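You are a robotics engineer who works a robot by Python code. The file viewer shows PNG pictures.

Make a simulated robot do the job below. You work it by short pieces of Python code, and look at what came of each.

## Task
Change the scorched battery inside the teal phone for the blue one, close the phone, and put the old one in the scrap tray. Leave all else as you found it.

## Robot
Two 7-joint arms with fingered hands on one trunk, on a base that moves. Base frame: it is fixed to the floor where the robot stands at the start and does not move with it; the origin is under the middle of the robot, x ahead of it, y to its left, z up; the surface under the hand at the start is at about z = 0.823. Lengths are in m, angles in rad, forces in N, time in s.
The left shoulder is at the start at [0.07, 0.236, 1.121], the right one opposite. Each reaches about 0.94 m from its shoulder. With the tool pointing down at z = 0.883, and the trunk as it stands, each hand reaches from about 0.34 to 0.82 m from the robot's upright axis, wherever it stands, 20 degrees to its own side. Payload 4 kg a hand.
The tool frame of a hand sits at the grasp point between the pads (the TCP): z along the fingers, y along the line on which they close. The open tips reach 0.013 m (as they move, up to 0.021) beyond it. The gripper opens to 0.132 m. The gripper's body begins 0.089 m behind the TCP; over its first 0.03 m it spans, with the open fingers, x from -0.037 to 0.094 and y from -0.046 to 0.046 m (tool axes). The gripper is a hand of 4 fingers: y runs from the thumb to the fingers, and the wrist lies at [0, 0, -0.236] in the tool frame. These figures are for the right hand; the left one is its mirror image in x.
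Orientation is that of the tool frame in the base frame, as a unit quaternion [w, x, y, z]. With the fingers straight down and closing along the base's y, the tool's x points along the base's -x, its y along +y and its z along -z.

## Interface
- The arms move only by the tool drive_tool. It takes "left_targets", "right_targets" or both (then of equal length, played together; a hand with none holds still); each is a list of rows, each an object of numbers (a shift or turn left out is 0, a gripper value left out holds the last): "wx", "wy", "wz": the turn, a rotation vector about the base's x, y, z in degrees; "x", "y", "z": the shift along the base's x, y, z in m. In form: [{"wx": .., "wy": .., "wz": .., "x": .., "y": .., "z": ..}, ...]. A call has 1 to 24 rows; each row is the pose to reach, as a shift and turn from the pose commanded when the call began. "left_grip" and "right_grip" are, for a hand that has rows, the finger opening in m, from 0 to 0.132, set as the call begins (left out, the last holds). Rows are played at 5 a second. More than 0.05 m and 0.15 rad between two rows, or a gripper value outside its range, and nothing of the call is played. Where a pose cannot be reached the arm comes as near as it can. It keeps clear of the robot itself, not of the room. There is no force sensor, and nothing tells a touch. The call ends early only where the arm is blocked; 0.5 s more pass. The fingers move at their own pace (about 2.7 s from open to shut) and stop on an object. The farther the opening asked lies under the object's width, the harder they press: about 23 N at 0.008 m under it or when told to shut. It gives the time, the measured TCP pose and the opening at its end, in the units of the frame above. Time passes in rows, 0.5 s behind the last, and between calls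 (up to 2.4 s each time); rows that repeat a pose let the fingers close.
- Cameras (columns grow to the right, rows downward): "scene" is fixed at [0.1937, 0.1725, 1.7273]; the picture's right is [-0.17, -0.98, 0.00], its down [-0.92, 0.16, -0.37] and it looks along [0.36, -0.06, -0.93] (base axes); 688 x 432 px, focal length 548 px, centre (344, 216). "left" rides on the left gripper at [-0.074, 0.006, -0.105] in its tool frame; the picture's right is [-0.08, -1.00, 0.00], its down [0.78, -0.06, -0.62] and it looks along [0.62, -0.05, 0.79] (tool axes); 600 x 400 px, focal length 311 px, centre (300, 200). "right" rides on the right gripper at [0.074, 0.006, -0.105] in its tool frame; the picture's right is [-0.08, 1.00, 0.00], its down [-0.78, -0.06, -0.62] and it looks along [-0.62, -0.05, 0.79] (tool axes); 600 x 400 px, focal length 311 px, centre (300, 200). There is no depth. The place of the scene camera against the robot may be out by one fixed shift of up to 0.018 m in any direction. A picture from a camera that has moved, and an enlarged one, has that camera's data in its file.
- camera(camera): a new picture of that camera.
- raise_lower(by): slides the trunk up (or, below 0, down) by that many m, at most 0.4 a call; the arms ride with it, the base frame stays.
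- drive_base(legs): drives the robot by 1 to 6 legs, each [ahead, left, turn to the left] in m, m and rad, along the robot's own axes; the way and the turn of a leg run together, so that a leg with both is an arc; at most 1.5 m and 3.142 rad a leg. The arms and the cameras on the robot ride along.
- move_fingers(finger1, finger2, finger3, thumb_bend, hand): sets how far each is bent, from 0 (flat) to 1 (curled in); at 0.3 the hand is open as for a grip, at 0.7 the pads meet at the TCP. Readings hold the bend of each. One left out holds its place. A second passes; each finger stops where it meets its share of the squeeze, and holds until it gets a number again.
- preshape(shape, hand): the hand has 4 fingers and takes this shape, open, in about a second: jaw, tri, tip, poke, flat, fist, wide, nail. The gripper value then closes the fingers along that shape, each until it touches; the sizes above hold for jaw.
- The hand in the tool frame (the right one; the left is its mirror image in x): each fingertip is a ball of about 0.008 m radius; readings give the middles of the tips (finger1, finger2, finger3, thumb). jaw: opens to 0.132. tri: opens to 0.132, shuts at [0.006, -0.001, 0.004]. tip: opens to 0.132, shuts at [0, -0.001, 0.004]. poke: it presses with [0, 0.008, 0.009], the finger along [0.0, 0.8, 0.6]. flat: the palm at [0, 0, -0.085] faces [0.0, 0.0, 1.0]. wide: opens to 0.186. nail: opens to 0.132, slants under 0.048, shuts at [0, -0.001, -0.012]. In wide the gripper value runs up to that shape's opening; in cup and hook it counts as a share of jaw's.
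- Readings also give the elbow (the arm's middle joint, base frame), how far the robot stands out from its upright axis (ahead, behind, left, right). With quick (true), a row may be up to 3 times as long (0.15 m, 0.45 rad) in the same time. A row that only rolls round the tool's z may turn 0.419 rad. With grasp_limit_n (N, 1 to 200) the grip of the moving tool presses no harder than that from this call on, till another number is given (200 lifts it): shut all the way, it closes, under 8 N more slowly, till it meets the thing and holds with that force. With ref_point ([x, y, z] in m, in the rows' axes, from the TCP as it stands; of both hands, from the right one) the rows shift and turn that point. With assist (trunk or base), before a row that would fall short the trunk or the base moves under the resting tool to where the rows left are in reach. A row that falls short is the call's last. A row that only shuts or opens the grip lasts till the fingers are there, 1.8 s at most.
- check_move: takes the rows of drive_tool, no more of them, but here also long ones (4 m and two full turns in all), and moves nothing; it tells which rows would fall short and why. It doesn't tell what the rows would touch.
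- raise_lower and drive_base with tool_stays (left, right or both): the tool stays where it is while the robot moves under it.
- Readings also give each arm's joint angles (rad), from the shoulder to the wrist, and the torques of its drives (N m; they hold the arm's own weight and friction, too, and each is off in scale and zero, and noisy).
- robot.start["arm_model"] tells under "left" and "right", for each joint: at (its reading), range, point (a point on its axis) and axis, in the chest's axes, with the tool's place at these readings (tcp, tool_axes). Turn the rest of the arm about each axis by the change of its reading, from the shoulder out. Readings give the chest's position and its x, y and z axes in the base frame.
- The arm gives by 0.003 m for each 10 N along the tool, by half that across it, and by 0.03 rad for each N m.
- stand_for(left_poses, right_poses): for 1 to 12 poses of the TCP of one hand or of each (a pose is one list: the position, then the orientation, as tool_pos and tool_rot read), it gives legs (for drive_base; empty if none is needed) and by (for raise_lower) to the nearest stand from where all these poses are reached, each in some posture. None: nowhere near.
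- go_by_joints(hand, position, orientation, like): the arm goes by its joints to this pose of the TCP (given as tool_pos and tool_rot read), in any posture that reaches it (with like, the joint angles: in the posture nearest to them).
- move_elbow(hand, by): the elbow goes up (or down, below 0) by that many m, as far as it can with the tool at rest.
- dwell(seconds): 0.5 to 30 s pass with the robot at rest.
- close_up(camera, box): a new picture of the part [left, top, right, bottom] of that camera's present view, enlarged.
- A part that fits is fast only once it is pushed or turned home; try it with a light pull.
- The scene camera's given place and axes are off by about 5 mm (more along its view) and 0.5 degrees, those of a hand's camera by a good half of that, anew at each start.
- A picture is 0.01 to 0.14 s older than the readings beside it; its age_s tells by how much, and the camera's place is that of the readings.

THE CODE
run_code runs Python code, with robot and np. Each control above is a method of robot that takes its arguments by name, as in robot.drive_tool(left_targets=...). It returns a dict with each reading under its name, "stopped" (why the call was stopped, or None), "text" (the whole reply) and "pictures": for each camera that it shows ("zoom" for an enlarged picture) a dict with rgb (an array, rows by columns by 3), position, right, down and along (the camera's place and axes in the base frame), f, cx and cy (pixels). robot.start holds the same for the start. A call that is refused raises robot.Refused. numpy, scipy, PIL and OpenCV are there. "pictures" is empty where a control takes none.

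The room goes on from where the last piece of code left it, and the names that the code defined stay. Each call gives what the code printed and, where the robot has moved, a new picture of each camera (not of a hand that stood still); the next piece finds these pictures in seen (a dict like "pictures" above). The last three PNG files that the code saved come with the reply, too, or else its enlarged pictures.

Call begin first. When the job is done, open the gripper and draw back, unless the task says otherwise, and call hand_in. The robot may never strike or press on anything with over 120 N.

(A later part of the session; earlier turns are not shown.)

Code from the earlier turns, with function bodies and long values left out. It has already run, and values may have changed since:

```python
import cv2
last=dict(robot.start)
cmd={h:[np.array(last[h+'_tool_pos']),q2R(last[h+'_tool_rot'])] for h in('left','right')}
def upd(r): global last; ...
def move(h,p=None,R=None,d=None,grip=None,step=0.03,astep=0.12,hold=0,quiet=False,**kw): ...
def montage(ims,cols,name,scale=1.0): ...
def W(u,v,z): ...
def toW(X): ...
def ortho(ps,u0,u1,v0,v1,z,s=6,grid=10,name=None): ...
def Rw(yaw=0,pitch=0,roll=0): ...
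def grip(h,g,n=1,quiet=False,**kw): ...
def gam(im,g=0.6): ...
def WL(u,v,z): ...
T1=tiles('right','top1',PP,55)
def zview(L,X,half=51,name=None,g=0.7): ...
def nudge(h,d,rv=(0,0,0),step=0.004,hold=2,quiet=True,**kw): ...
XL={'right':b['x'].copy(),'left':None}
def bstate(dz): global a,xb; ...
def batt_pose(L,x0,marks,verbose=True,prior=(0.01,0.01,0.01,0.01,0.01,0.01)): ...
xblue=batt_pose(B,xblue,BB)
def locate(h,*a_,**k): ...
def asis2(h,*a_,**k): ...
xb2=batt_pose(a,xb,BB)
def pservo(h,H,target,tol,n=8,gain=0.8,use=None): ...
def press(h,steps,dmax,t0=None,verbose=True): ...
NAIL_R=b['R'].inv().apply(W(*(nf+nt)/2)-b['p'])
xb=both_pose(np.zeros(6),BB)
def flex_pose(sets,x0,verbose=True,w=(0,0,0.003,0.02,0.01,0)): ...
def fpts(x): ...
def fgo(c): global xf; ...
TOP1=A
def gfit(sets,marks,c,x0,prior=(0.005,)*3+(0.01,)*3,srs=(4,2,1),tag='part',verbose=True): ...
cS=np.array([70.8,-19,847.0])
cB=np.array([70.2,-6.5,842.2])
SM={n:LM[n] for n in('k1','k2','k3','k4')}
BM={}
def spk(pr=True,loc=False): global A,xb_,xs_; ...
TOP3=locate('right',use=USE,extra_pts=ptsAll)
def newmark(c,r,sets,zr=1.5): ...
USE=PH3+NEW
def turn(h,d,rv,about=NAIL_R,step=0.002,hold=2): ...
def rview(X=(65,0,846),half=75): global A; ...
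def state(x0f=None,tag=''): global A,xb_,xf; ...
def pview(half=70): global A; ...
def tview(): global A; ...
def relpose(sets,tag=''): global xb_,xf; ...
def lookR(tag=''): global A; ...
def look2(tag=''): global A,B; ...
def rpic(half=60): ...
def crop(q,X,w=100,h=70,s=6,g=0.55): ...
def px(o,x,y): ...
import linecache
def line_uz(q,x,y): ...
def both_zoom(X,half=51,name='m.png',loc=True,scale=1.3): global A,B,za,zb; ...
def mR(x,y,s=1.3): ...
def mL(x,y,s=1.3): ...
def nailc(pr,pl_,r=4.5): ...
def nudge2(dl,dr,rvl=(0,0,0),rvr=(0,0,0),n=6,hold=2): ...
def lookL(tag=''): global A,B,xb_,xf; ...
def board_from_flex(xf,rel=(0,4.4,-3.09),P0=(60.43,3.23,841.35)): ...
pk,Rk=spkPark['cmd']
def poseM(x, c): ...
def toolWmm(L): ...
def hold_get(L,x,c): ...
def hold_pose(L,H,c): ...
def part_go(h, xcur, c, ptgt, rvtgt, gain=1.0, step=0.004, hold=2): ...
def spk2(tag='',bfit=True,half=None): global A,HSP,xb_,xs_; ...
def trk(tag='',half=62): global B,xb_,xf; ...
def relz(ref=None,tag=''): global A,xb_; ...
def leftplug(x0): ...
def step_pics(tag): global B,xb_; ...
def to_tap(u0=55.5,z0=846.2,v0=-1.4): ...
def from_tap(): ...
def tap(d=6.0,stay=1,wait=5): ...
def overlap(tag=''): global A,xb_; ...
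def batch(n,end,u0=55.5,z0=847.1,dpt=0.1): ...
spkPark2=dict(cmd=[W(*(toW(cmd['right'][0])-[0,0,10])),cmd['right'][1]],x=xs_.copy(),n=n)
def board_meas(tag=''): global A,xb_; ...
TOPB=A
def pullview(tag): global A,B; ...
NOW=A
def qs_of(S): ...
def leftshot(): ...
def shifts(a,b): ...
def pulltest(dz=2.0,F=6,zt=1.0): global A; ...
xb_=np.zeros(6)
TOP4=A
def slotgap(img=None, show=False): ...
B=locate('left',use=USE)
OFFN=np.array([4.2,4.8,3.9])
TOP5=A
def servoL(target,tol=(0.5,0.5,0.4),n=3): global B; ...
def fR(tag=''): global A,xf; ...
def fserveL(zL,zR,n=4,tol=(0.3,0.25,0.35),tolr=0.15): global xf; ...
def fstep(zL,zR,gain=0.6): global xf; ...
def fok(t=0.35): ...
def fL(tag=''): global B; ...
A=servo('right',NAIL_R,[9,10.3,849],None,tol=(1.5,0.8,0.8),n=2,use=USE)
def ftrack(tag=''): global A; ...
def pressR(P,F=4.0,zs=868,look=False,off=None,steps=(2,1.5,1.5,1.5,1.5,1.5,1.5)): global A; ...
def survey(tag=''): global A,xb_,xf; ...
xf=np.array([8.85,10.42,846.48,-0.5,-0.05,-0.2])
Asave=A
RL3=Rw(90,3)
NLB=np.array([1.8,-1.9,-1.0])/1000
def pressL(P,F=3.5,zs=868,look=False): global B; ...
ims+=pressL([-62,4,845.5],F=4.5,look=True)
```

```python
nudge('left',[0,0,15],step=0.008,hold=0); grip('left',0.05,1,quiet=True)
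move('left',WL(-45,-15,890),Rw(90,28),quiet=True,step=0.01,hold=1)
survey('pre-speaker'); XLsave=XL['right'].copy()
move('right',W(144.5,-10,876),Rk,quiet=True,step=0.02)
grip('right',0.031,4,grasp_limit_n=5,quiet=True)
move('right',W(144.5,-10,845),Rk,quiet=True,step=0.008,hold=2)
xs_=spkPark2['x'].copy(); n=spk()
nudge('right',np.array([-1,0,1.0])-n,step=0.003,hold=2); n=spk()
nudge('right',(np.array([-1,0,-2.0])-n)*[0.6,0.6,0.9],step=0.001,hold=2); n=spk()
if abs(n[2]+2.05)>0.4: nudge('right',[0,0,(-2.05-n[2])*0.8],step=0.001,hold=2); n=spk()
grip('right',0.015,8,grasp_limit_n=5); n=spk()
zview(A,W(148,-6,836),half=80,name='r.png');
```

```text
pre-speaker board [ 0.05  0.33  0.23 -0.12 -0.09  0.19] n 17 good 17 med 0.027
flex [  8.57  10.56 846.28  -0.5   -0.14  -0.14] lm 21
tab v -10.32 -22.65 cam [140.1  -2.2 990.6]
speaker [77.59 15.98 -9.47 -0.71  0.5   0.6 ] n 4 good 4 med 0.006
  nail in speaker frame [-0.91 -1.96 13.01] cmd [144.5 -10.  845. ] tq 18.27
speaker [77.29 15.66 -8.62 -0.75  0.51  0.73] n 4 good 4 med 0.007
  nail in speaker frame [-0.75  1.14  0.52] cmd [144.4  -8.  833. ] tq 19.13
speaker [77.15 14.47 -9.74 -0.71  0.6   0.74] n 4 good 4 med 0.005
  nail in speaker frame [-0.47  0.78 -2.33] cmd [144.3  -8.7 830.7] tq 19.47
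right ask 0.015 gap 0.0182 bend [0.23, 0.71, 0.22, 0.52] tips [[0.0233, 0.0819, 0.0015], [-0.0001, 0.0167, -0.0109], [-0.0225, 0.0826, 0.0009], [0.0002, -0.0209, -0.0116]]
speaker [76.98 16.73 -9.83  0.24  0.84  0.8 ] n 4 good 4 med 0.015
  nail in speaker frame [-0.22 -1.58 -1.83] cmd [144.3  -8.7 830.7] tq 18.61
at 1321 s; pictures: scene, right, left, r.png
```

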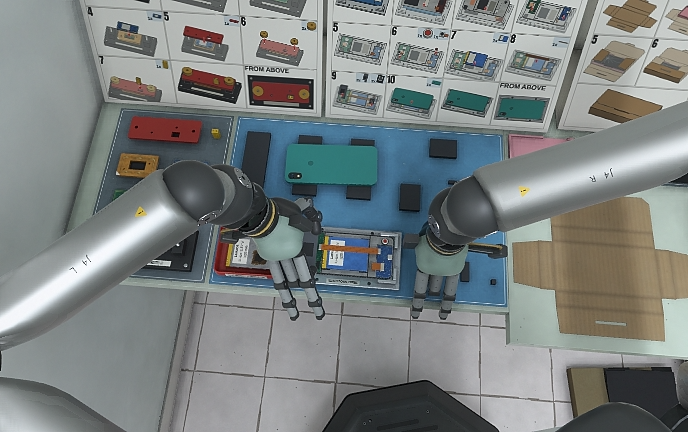

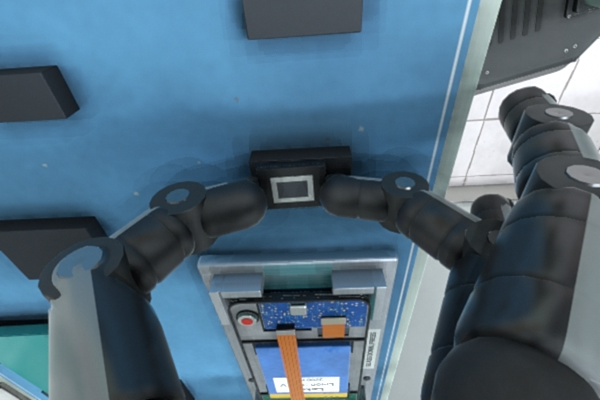

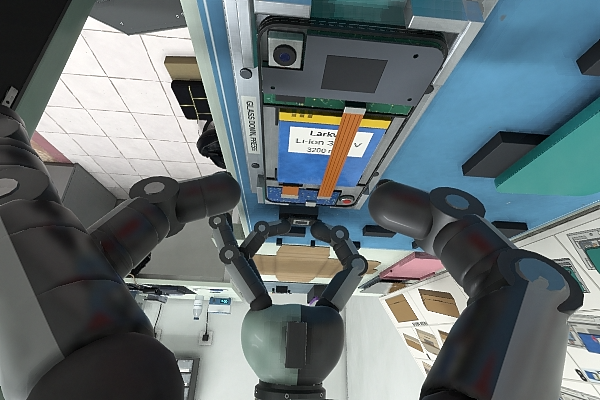

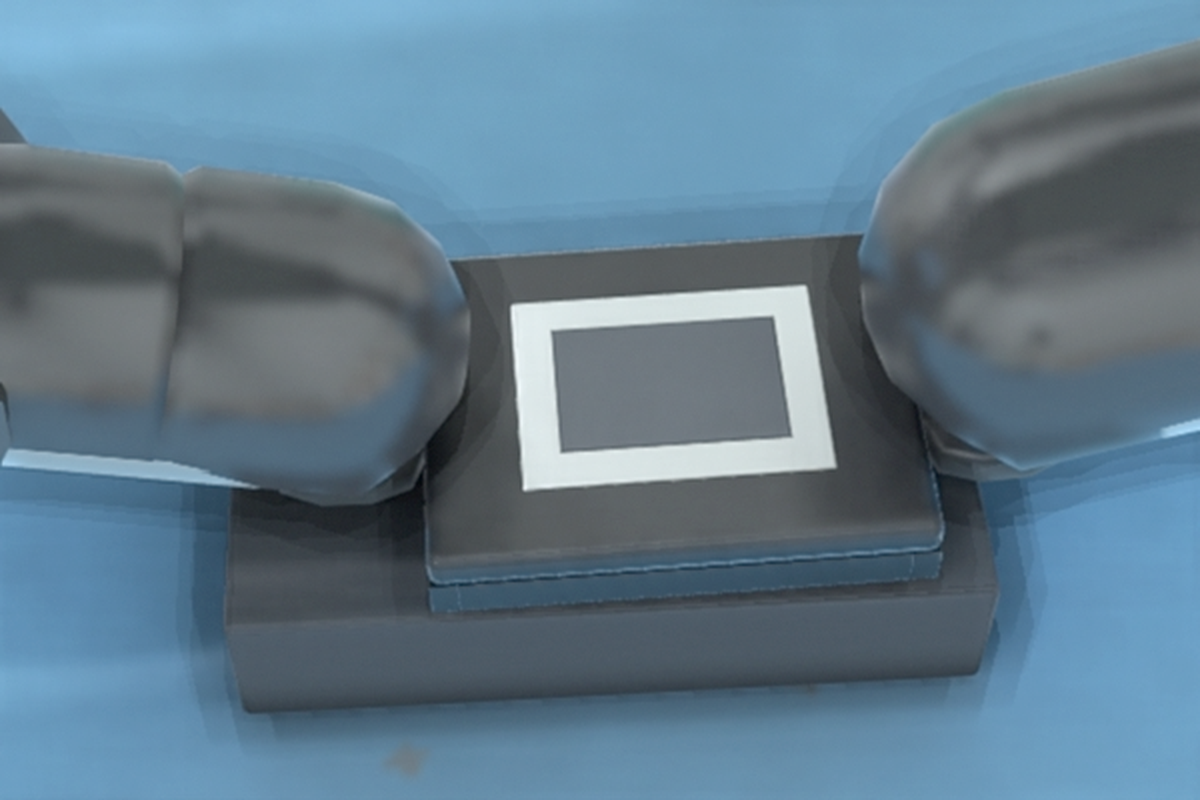

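```python
nudge('right',[0,0,4],step=0.0015,hold=2); xs_[2]+=4; n=spk(); HSP=hold_get(A,xs_,cS)
nudge('right',[0,0,24],step=0.006,hold=0)
XL['right']=XLsave.copy()
A=asis2('right',[]); xs_=hold_pose(A,HSP,cS)
SEAT=cS+np.array([0,0.2,0.]); xb_=np.array([0,0.25,0.2,0,0,0.13])
part_go('right',xs_,cS,SEAT+[0,0,17],[0,0,0.13],step=0.01); spk2('above',bfit=False)
part_go('right',xs_,cS,SEAT+[0,0,6],[0,0,0.13],step=0.004); spk2('6mm',bfit=False)
part_go('right',xs_,cS,SEAT+[0,0,3.5],[0,0,0.13],gain=0.7,step=0.002); spk2('3mm',bfit=False)
B=locate('left',use=USE); both_zoom(SEAT+[0,4,0],half=66,loc=False);
```

```text
speaker [76.68 16.51 -5.25  1.13  0.75  0.8 ] n 4 good 4 med 0.013
  nail in speaker frame [-0.18 -1.45 -1.67] cmd [144.3  -8.7 834.7] tq 18.96
above lm 15 spk [ 72.71 -20.99 863.3 ] [0.07 0.35 0.32] 4 | board [0.   0.25 0.2  0.   0.   0.13] -1 | spk in board [ 72.68 -21.24 863.1 ] | cmd [ 67.  -25.9 857.4] gap 0.0184 tq [18.55, 4.33, 6.34, -2.68, -0.09, -0.02, -0.09]
6mm lm 13 spk [ 70.19 -17.62 852.36] [ 0.09 -0.18 -0.05] 4 | board [0.   0.25 0.2  0.   0.   0.13] -1 | spk in board [ 70.16 -17.87 852.16] | cmd [ 65.1 -23.7 847.1] gap 0.0184 tq [19.53, 4.18, 7.01, -2.01, -0.23, -0.05, -0.11]
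3mm lm 14 spk [ 69.88 -17.79 849.77] [ 0.17  0.04 -0.27] 4 | board [0.   0.25 0.2  0.   0.   0.13] -1 | spk in board [ 69.85 -18.04 849.57] | cmd [ 65.5 -24.6 845.8] gap 0.0184 tq [18.96, 3.38, 7.12, -2.48, -0.17, -0.07, -0.06]
left n 15 good 8 TCP(P) [-46.89 -13.38 889.77] minus reading [-2.03  0.58 -1.43] rot [ 0.89 -0.77 -0.43]
at 1327 s; pictures: scene, right, m.png
```

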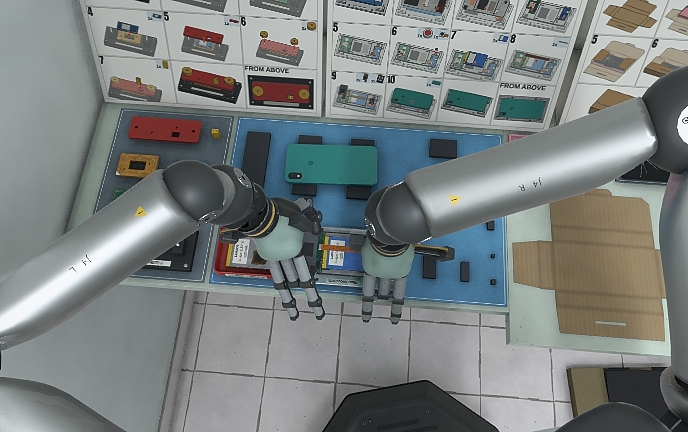

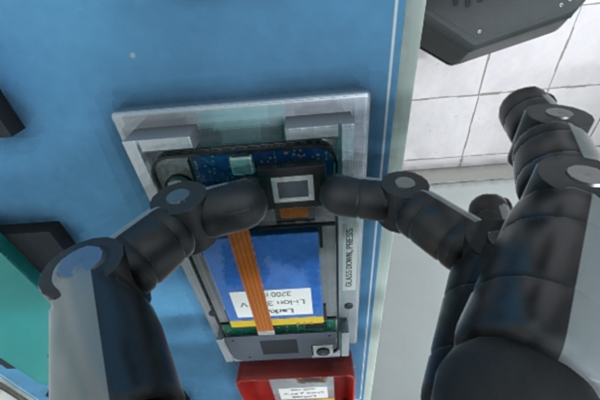

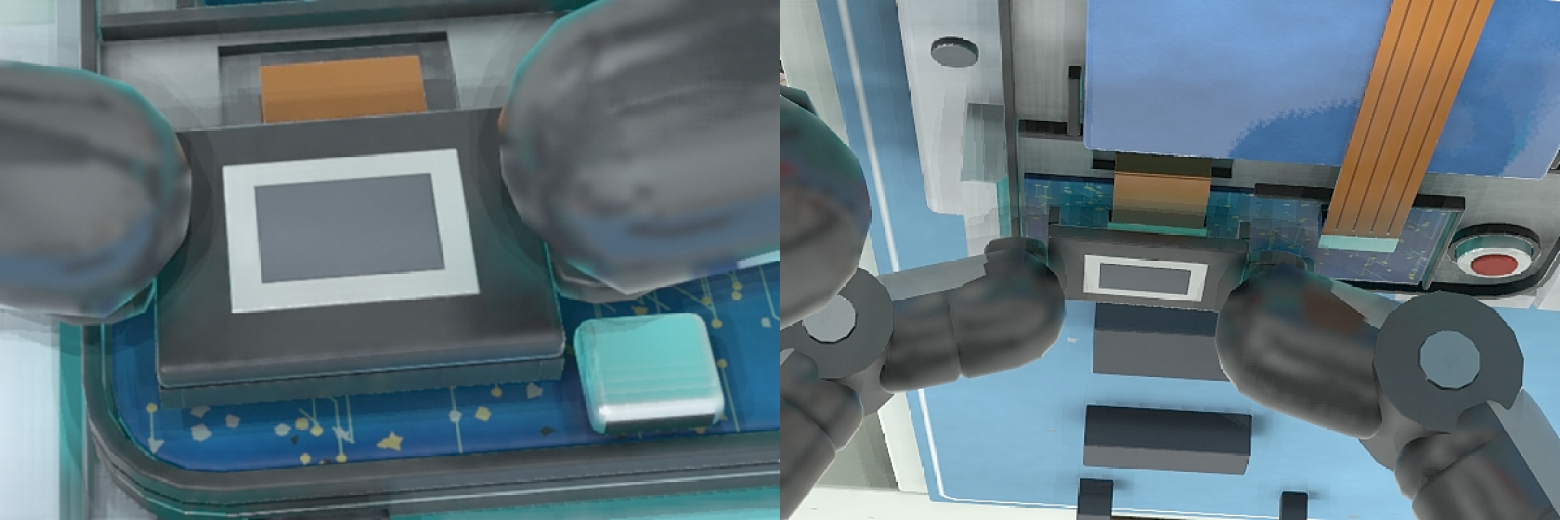

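```python
def sstep(zt,gain=0.6):
    p,R=poseM(xs_,cS); e=SEAT+[0,0,zt]-p; er=np.array([0,0,0.13])-xs_[3:]
    d=np.where(np.abs(e)<0.2,0,e*gain); rv=np.where(np.abs(er)<[0.5,0.5,0.3],0,er*gain)
    turn('right',d,rv,step=0.001); spk2('s',bfit=False)
    p,R=poseM(xs_,cS); return p-SEAT
for i in range(5):
    e=sstep(1.0)
    if np.abs(e[:2]).max()<0.35 and e[2]<1.6: break
if np.abs(e[:2]).max()<0.6:
    nudge('right',[0,0,-e[2]-0.2],step=0.0005,hold=2); spk2('down',bfit=False)
B=locate('left',use=USE); both_zoom(SEAT+[0,4,0],half=66,loc=False);
```

```text
s lm 13 spk [ 70.37 -18.21 849.55] [-4.57 -0.34  0.49] 4 | board [0.   0.25 0.2  0.   0.   0.13] -1 | spk in board [ 70.34 -18.46 849.35] | cmd [ 66.1 -25.2 844.7] gap 0.0187 tq [19.11, 4.07, 6.96, -2.55, -0.18, -0.01, -0.06]
s lm 13 spk [ 71.23 -18.43 848.27] [-1.75 -0.27 -0.01] 4 | board [0.   0.25 0.2  0.   0.   0.13] -1 | spk in board [ 71.2  -18.68 848.07] | cmd [ 66.3 -25.4 843.7] gap 0.0182 tq [19.75, 3.69, 6.79, -2.29, -0.2, -0.05, -0.08]
s lm 13 spk [ 71.38 -18.48 848.43] [-0.61 -0.27 -0.02] 4 | board [0.   0.25 0.2  0.   0.   0.13] -1 | spk in board [ 71.35 -18.74 848.23] | cmd [ 66.1 -25.5 843.5] gap 0.0183 tq [18.48, 3.52, 6.53, -2.48, -0.21, -0.13, -0.03]
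s lm 13 spk [ 71.19 -18.37 847.71] [-0.25  0.52 -0.02] 4 | board [0.   0.25 0.2  0.   0.   0.13] -1 | spk in board [ 71.16 -18.63 847.51] | cmd [ 65.7 -25.7 843.2] gap 0.0174 tq [18.12, 4.01, 8.09, -2.74, 0.57, -0.09, -0.11]
s lm 13 spk [ 71.17 -18.36 847.66] [-0.34  0.6  -0.01] 4 | board [0.   0.25 0.2  0.   0.   0.13] -1 | spk in board [ 71.14 -18.61 847.46] | cmd [ 65.5 -25.9 843.4] gap 0.0174 tq [18.8, 4.01, 7.93, -2.17, 0.58, -0.13, -0.02]
down lm 13 spk [ 71.23 -18.37 847.71] [-0.67  0.67  0.01] 4 | board [0.   0.25 0.2  0.   0.   0.13] -1 | spk in board [ 71.2  -18.63 847.51] | cmd [ 65.5 -25.9 842.6] gap 0.0174 tq [17.68, 2.74, 8.03, -1.64, 0.98, 0.2, -0.05]
left n 15 good 8 TCP(P) [-46.69 -13.29 889.68] minus reading [-2.    0.52 -1.42] rot [ 0.86 -0.8  -0.35]
at 1332 s; pictures: scene, right, m.png
```

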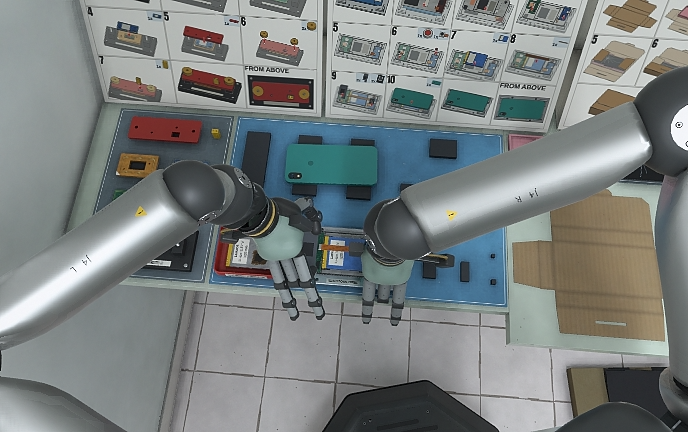

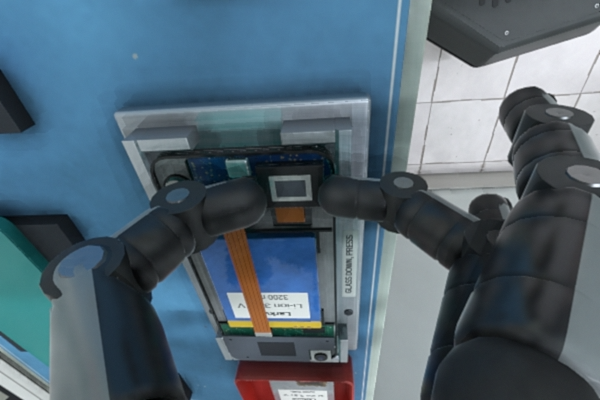

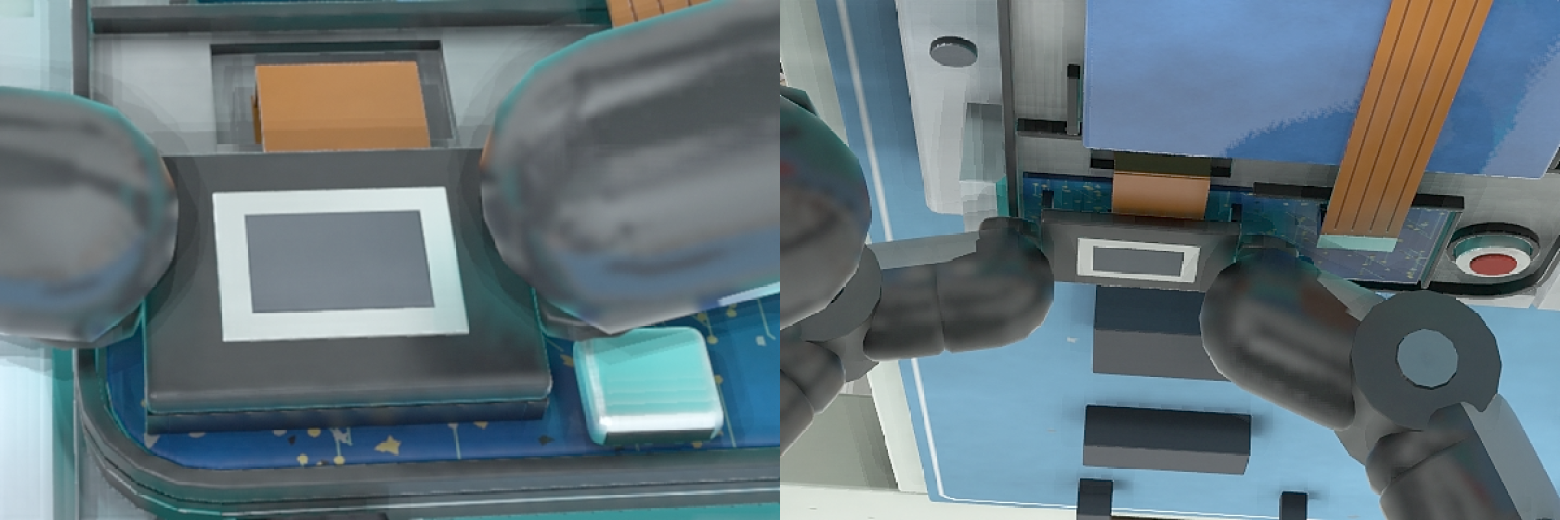

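```python
nudge('right',[0.7,0.3,0.7],step=0.0005,hold=1); print(last['right_joint torques'])
grip('right',0.027,6,grasp_limit_n=5)
nudge('right',[0,0,10],step=0.002,hold=0)
nudge('right',[0,0,18],step=0.006,hold=0)
grip('right',0.05,1,quiet=True)
move('right',W(50,-5,878),Rw(90),quiet=True,step=0.008,hold=4)
def survey2(tag):
    global xs_
    survey(tag); A2=locate('right',use=USE,extra_pts=[W(*l['c']) for l in SM.values()],verbose=False)
    xs_=gfit([A2['qs']],SM,cS,np.zeros(6),tag='speaker',prior=(0.005,0.005,0.5,0.5,0.5,0.01))
survey2('placed')
ortho(A['qs'],40,92,-42,28,847,s=12,name='o.png');
```

```text
[17.54, 3.27, 7.35, -1.56, 0.49, 0.45, -0.08]
right ask 0.027 gap 0.0276 bend [0.03, 0.67, 0.02, 0.5] tips [[0.0234, 0.101, -0.0112], [0.0002, 0.022, -0.0105], [-0.0237, 0.1017, -0.0102], [-0.0001, -0.0235, -0.0123]]
placed board [ 0.13  0.24  0.47  0.34 -0.48 -0.01] n 10 good 10 med 0.01
flex [  8.59  10.55 846.31  -0.5   -0.13  -0.14] lm 23
tab v -10.42 -22.75 cam [127.4  -7.  987. ]
speaker [-0.08  0.2   0.04 -0.    0.03 -0.38] n 4 good 4 med 0.064
at 1340 s; pictures: scene, right, o.png
```

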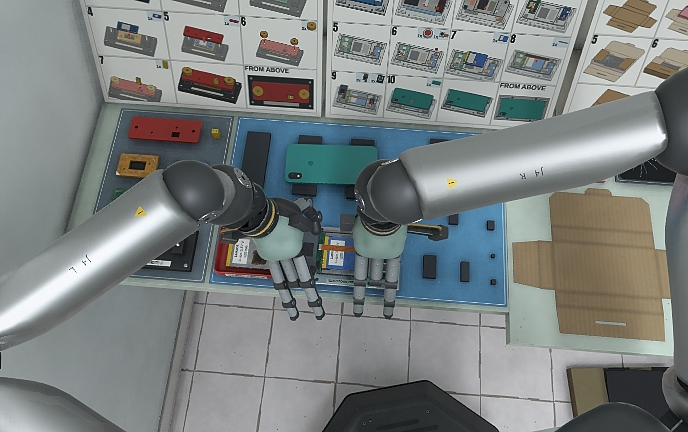

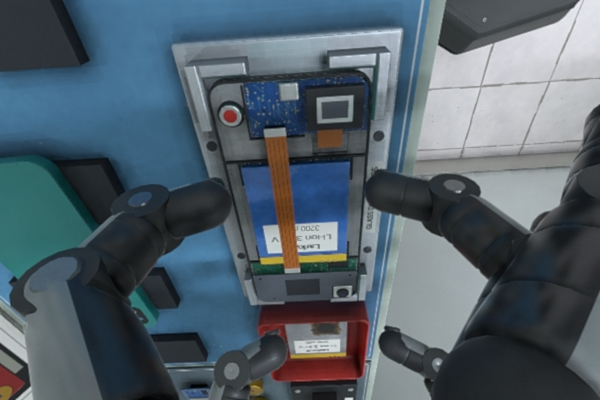

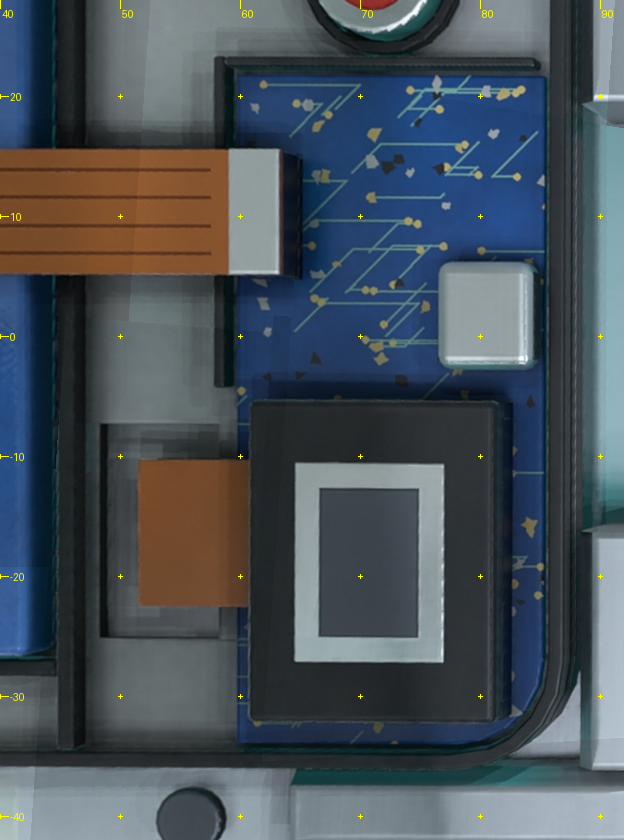

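```python
grip('right',0.0,6,quiet=True,grasp_limit_n=5)
pressR([70.8,-19,847.0],F=4.5)
move('left',WL(-70,-10,895),Rw(90,28),quiet=True,step=0.01)
pressR([2,-6.5,845.6],F=7.0,steps=(2,2,2,2,1.5,1.5,1.5,1.5))
grip('right',0.05,1,quiet=True)
move('right',W(50,-5,878),Rw(90),quiet=True,step=0.008,hold=4)
survey2('pressed'); FINAL_IN=A
o1=ortho(A['qs'],-88,92,-42,42,845.5,s=7,grid=0); o2=ortho(qs_of(T1),-88,92,-42,42,845.5,s=7,grid=0)
montage([gam(o1,0.7),gam(o2,0.7)],1,'m.png')
```

```text
over [ 70.4 -19.4 852.6] 13
drop 4.62 cmd [ 66.6 -23.8 839.3]
over [  0.6  -6.4 850. ] 14
drop 7.82 cmd [ -0.7 -11.5 833.3]
pressed board [ 0.11  0.12  0.48  0.32 -0.5  -0.06] n 10 good 10 med 0.013
flex [  8.59  10.48 846.31  -0.5   -0.13  -0.19] lm 24
tab v -10.52 -22.82 cam [126.2  -6.5 985.1]
speaker [-0.1   0.1   0.04 -0.    0.03 -0.4 ] n 4 good 4 med 0.062
at 1368 s; pictures: scene, left, m.png
```

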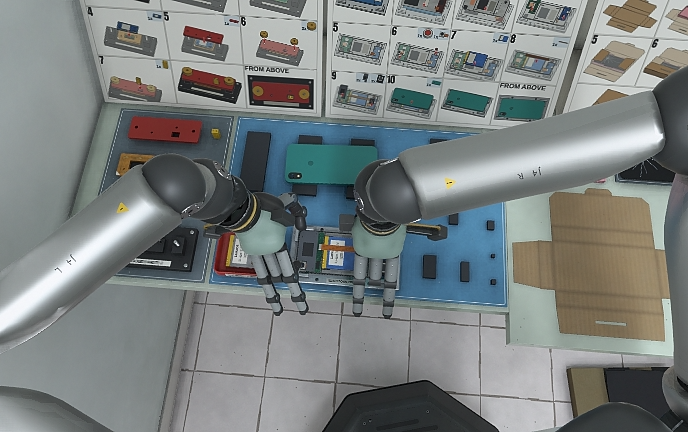

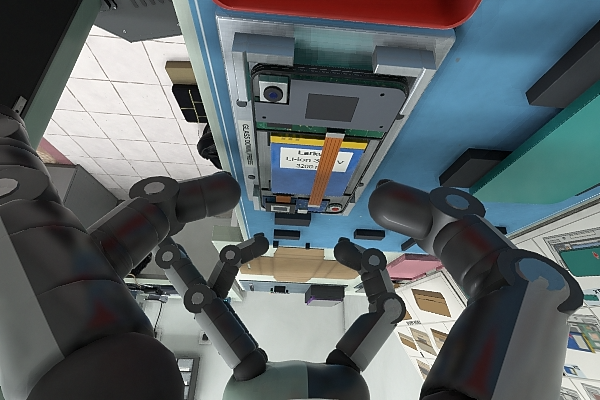

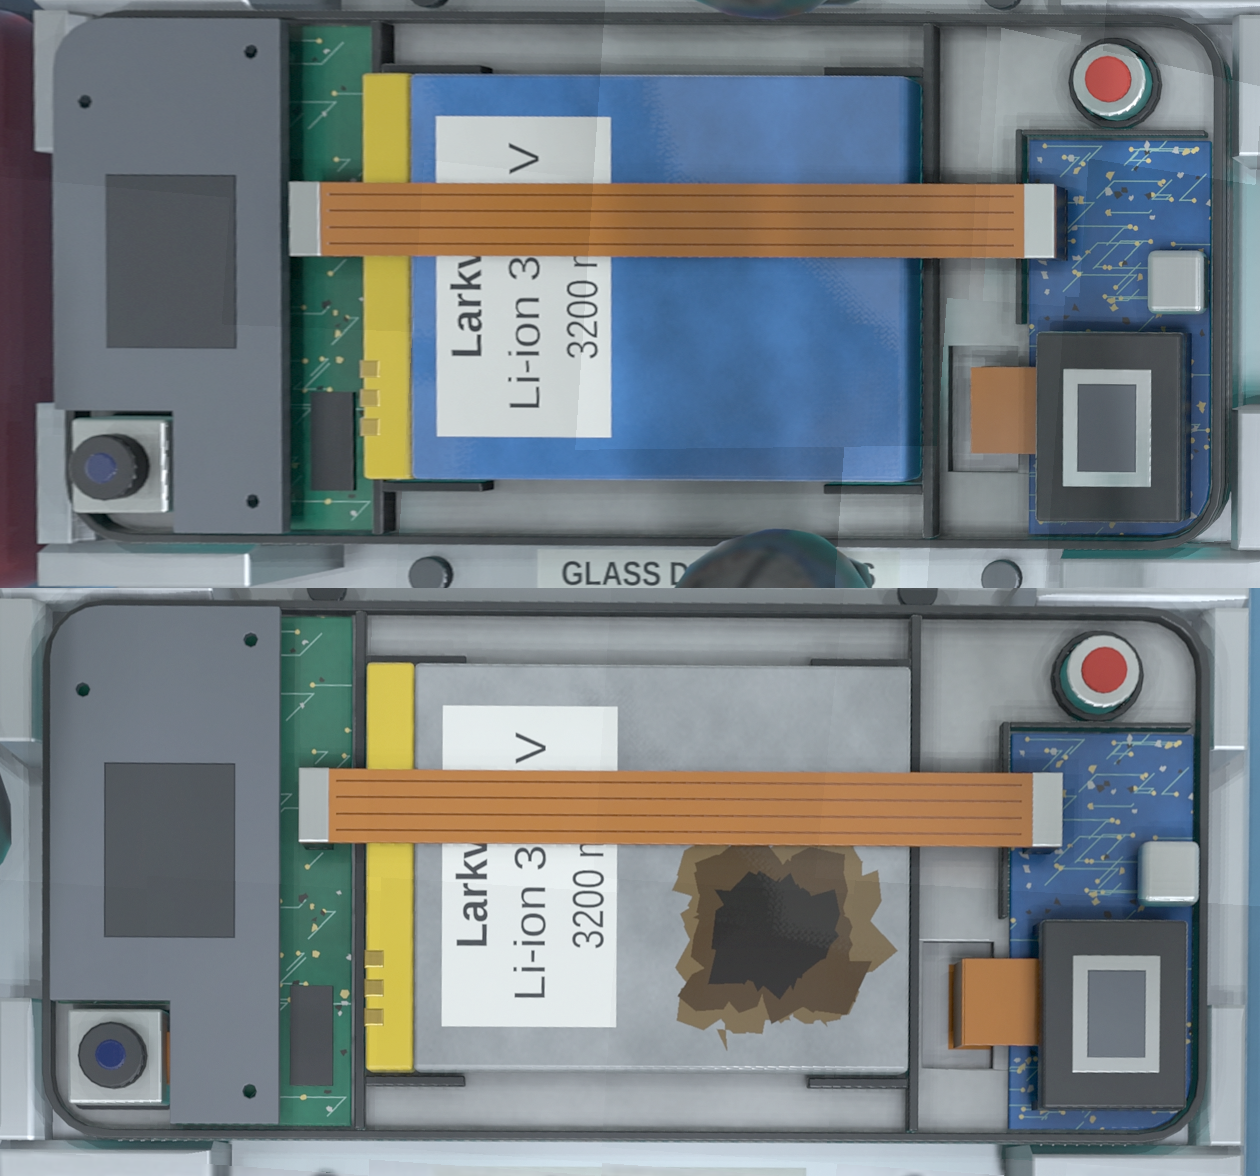

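```python
B=locate('left',use=USE,extra_pts=[W(-14,-10,846),W(-30,-10,846),W(30,-10,846),W(70,-19,847)])
A=locate('right',use=USE,extra_pts=[W(-14,-10,846),W(-30,-10,846),W(30,-10,846),W(70,-19,847)])
def edges_u(qs,u0,u1,v,z,ch=lambda im:im[...,0]):
    im=ortho(qs,u0,u1,v-0.6,v+0.6,z,s=30,grid=0).astype(float); p=cv2.GaussianBlur(ch(im).mean(0)[None],(0,0),2)[0]; g=np.abs(np.gradient(p)); i=g[5:-5].argmax()+5
    return u0+(i+0.5)/30
for nm,(u0,u1,v) in dict(label_right=(-4,3,-17),label_left=(-29,-24,-17),yellow_right=(-32,-28.6,-5)).items():
    out=[]
    for S in (A['qs'],B['qs'],qs_of(T1)):
        ue=edges_u(S,u0,u1,v,845.8,(lambda im:im[...,0]-im[...,2]) if 'yel' in nm else (lambda im:im[...,0])); c=toW(S[0]['position']); out.append((ue,(ue-c[0])/(c[2]-845.8)))
    (a,ta),(b,tb),(t,tt)=out; dz=(a-b)/(ta-tb); print(nm,'R,L,T1',np.round([a,b,t],2),'-> z',round(845.8+dz,2),'u',round(a-ta*dz,2),'old u',round(t-tt*dz,2))
print('T1:'); gfit([qs_of(T1)],BM,cB,np.zeros(6),tag='board',prior=(0.005,0.005,0.5,0.5,0.5,0.01)); gfit([qs_of(T1)],SM,cS,np.zeros(6),tag='speaker',prior=(0.005,0.005,0.5,0.5,0.5,0.01))
print('now, both cams:'); gfit([A['qs'],B['qs']],SM,cS,np.zeros(6),tag='speaker');  gfit([A['qs']],SM,cS,np.zeros(6),tag='speaker free');
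```

```text
left n 16 good 12 TCP(P) [-72.43  -8.61 893.02] minus reading [-3.05  1.08 -1.78] rot [ 1.15 -1.08 -0.33]
right n 27 good 24 TCP(P) [ 52.42  -3.17 876.25] minus reading [ 3.1   0.08 -1.25] rot [ 0.65 -0.6  -0.1 ]
label_right R,L,T1 [-0.42 -0.92  0.05] -> z 845.61 u -0.59 old u 0.05
label_left R,L,T1 [-25.25 -25.98 -24.85] -> z 845.52 u -25.56 old u -24.88
yellow_right R,L,T1 [-28.82 -30.42 -28.95] -> z 845.18 u -29.5 old u -29.03
T1:
board [-0.04 -0.   -0.01 -0.01  0.01  0.05] n 8 good 8 med 0.026
speaker [ 0.  0. -0. -0.  0. -0.] n 4 good 4 med 0.0
now, both cams:
speaker [ 0.05  0.25  0.43 -0.39 -0.57 -0.26] n 8 good 8 med 0.136
speaker free [-0.04  0.11  0.19  0.08  1.42 -0.42] n 4 good 4 med 0.027
at 1368 s; pictures: 10291_zoom.png, 10292_zoom.png, 10293_zoom.png
```

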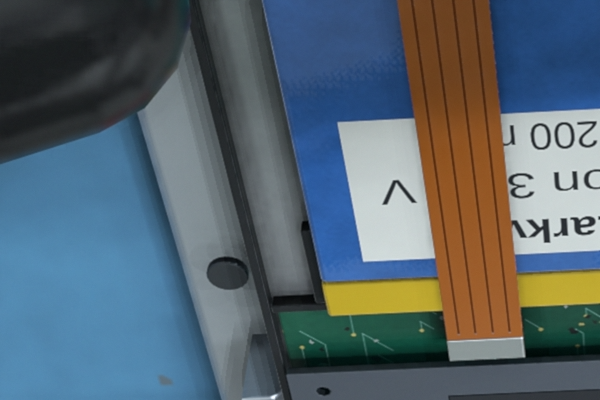

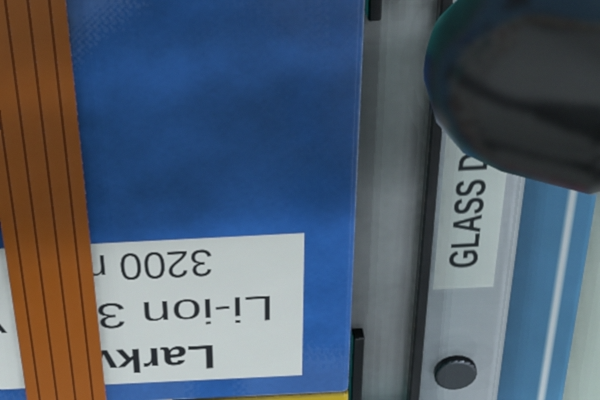

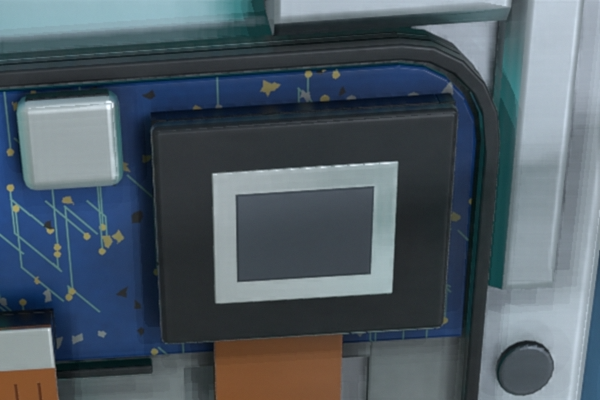

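```python
def edges_v(qs,v0,v1,u,z,ch=lambda im:im[...,0]):
    im=ortho(qs,u-0.6,u+0.6,v0,v1,z,s=30,grid=0).astype(float); p=cv2.GaussianBlur(ch(im).mean(1)[None],(0,0),2)[0]; g=np.abs(np.gradient(p)); i=g[5:-5].argmax()+5
    return v1-(i+0.5)/30
for nm,S in (('T1',T1),('TOP1',TOP1),('TOP3',TOP3),('TOPB',TOPB),('NOW',NOW),('TOP4',TOP4),('TOP5',TOP5),('Asave',Asave),('FINAL',FINAL_IN)):
    q=qs_of(S); c=toW(q[0]['position'])
    sq=edges_u(q,-57,-52,0,845.5,lambda im:im.mean(2)); 
    print(nm,'cam',np.round(c),'label R',round(edges_u(q,-4,3,22,845.5),2),'label L',round(edges_u(q,-29,-24,22,845.5),2),'shield sq',round(sq,2),'label top v',round(edges_v(q,23,28,-3.5,845.5),2),'label bottom v',round(edges_v(q,-23,-18,-24,845.5),2))
print(xb,xb2,xblue)
```

```text
T1 cam [  -5.  -48. 1035.] label R 0.25 label L -24.75 shield sq -54.38 label top v 25.08 label bottom v -20.62
TOP1 cam [123.  -5. 999.] label R -0.78 label L -27.58 shield sq -54.25 label top v 25.45 label bottom v -20.22
TOP3 cam [106.  -8. 996.] label R -0.65 label L -26.95 shield sq -54.25 label top v 25.45 label bottom v -20.18
TOPB cam [127.   1. 986.] label R -0.72 label L -25.72 shield sq -52.75 label top v 25.32 label bottom v -20.35
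NOW cam [130. -11. 988.] label R -0.75 label L -25.72 shield sq -52.78 label top v 25.28 label bottom v -20.42
TOP4 cam [123.   0. 987.] label R -0.72 label L -25.72 shield sq -53.15 label top v 25.22 label bottom v -20.42
TOP5 cam [126.   3. 985.] label R -0.75 label L -25.72 shield sq -53.95 label top v 25.18 label bottom v -20.42
Asave cam [124.  -2. 986.] label R -0.72 label L -25.72 shield sq -54.22 label top v 25.25 label bottom v -20.38
FINAL cam [126.  -7. 985.] label R -0.75 label L -25.68 shield sq -54.18 label top v 25.32 label bottom v -20.35
[-1.667   0.1261 -1.5867  0.3183  0.3466 -0.2385] [ 3.4128  2.9611 13.6182 -1.3402  0.7445 -0.5799] [112.7002 121.879   -1.8217   0.6016   1.9772 -71.5219]
at 1368 s; pictures: none, as the robot has not moved
```

```python
print(press.__code__.co_filename,pservo.__code__.co_filename,bstate.__code__.co_filename,batt_pose.__code__.co_filename,fgo.__code__.co_filename, survey.__code__.co_filename)
k0=int(press.__code__.co_filename[4:])
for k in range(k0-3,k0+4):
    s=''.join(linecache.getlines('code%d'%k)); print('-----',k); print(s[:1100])
i1=both_zoom([-36,-22,844],half=51,name=None,loc=False); i2=both_zoom([42,-22,844],half=51,name=None,loc=False)
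montage(i1+i2,2,'m.png',scale=1.25)
```

```text
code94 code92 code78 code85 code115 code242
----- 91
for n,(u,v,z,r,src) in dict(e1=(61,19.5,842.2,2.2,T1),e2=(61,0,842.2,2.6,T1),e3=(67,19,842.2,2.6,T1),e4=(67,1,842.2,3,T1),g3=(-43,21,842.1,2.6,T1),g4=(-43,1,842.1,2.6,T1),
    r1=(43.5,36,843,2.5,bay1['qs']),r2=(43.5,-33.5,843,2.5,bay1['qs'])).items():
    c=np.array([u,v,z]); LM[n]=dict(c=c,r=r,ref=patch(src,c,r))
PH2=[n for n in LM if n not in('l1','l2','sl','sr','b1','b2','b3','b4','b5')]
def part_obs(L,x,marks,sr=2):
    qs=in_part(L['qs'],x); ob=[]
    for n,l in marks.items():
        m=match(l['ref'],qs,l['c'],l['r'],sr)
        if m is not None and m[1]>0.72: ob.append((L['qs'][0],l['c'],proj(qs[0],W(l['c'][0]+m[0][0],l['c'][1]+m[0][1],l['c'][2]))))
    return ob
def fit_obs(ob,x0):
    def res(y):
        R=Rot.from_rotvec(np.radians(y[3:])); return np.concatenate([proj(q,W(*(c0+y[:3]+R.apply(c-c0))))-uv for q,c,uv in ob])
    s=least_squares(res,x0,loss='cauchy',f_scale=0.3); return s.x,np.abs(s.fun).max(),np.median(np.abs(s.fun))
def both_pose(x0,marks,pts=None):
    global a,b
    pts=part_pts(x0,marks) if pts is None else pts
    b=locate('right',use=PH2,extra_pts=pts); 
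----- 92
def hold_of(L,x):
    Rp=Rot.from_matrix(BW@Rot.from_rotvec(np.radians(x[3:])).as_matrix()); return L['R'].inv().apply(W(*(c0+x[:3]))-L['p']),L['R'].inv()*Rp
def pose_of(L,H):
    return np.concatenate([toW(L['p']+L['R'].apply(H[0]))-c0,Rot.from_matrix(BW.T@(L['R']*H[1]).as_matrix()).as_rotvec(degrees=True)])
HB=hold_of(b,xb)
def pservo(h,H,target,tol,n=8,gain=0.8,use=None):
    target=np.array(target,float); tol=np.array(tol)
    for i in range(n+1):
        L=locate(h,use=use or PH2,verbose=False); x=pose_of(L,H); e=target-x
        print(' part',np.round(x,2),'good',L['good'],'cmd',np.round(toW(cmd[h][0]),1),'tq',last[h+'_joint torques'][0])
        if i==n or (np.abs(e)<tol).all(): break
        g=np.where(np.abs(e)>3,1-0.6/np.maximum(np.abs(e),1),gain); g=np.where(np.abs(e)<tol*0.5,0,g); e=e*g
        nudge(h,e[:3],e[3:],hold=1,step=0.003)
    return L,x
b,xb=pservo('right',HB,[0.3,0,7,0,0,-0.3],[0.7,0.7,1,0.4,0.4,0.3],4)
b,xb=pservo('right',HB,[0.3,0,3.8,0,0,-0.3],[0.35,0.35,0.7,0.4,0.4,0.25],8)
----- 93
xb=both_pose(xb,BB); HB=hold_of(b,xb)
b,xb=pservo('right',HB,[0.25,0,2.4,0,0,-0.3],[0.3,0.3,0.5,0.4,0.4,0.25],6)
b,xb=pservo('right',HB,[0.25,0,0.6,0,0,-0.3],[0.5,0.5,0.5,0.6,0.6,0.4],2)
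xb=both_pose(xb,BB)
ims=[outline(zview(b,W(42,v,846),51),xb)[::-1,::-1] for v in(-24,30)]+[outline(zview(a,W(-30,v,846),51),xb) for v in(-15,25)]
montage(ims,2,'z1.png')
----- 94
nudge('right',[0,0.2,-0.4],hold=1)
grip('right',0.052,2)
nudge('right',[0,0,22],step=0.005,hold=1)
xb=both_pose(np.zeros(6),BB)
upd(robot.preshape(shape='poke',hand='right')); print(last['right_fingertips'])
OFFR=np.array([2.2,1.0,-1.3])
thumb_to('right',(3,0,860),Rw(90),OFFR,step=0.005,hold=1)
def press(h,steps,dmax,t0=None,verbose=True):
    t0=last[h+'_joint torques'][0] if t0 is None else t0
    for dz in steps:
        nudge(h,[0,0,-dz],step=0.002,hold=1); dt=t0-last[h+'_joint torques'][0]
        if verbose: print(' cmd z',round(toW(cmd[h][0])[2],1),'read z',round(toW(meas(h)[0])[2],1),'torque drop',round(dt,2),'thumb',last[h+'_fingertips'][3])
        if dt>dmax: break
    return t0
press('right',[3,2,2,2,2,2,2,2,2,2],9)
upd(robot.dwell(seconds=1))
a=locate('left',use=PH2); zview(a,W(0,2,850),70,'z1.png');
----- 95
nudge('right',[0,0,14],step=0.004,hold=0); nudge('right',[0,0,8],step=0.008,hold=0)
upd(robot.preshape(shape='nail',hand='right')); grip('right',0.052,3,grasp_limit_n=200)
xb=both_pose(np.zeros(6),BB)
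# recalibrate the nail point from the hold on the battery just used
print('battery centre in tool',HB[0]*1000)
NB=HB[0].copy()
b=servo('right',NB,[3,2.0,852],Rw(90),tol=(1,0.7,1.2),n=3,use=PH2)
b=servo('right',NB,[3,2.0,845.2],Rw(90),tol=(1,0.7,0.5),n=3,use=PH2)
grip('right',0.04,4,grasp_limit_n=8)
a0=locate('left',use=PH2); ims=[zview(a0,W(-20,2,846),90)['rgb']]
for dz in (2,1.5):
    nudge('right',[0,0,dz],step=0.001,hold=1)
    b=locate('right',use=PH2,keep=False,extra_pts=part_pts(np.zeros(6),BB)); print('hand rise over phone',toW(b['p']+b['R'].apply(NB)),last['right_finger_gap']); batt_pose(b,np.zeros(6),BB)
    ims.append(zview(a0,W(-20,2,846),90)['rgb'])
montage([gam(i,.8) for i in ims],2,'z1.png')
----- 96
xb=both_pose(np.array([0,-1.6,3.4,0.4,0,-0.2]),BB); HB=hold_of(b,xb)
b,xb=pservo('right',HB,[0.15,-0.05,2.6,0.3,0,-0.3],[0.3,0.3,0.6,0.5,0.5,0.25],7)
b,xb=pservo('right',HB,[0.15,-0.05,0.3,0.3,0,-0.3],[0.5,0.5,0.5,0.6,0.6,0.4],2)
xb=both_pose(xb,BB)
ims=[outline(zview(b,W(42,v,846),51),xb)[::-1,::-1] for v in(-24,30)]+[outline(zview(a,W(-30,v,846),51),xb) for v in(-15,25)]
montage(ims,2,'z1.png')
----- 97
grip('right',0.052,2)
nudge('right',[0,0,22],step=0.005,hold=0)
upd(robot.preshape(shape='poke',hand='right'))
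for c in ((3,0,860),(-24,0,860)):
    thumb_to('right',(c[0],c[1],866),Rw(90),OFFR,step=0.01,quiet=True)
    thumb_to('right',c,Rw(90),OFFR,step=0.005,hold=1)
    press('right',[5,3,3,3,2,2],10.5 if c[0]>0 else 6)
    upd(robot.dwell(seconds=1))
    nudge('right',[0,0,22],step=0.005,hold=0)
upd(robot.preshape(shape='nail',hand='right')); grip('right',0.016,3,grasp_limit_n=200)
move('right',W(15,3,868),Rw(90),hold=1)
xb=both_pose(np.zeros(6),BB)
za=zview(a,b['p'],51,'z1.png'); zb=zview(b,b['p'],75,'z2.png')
at 1368 s; pictures: m.png
```

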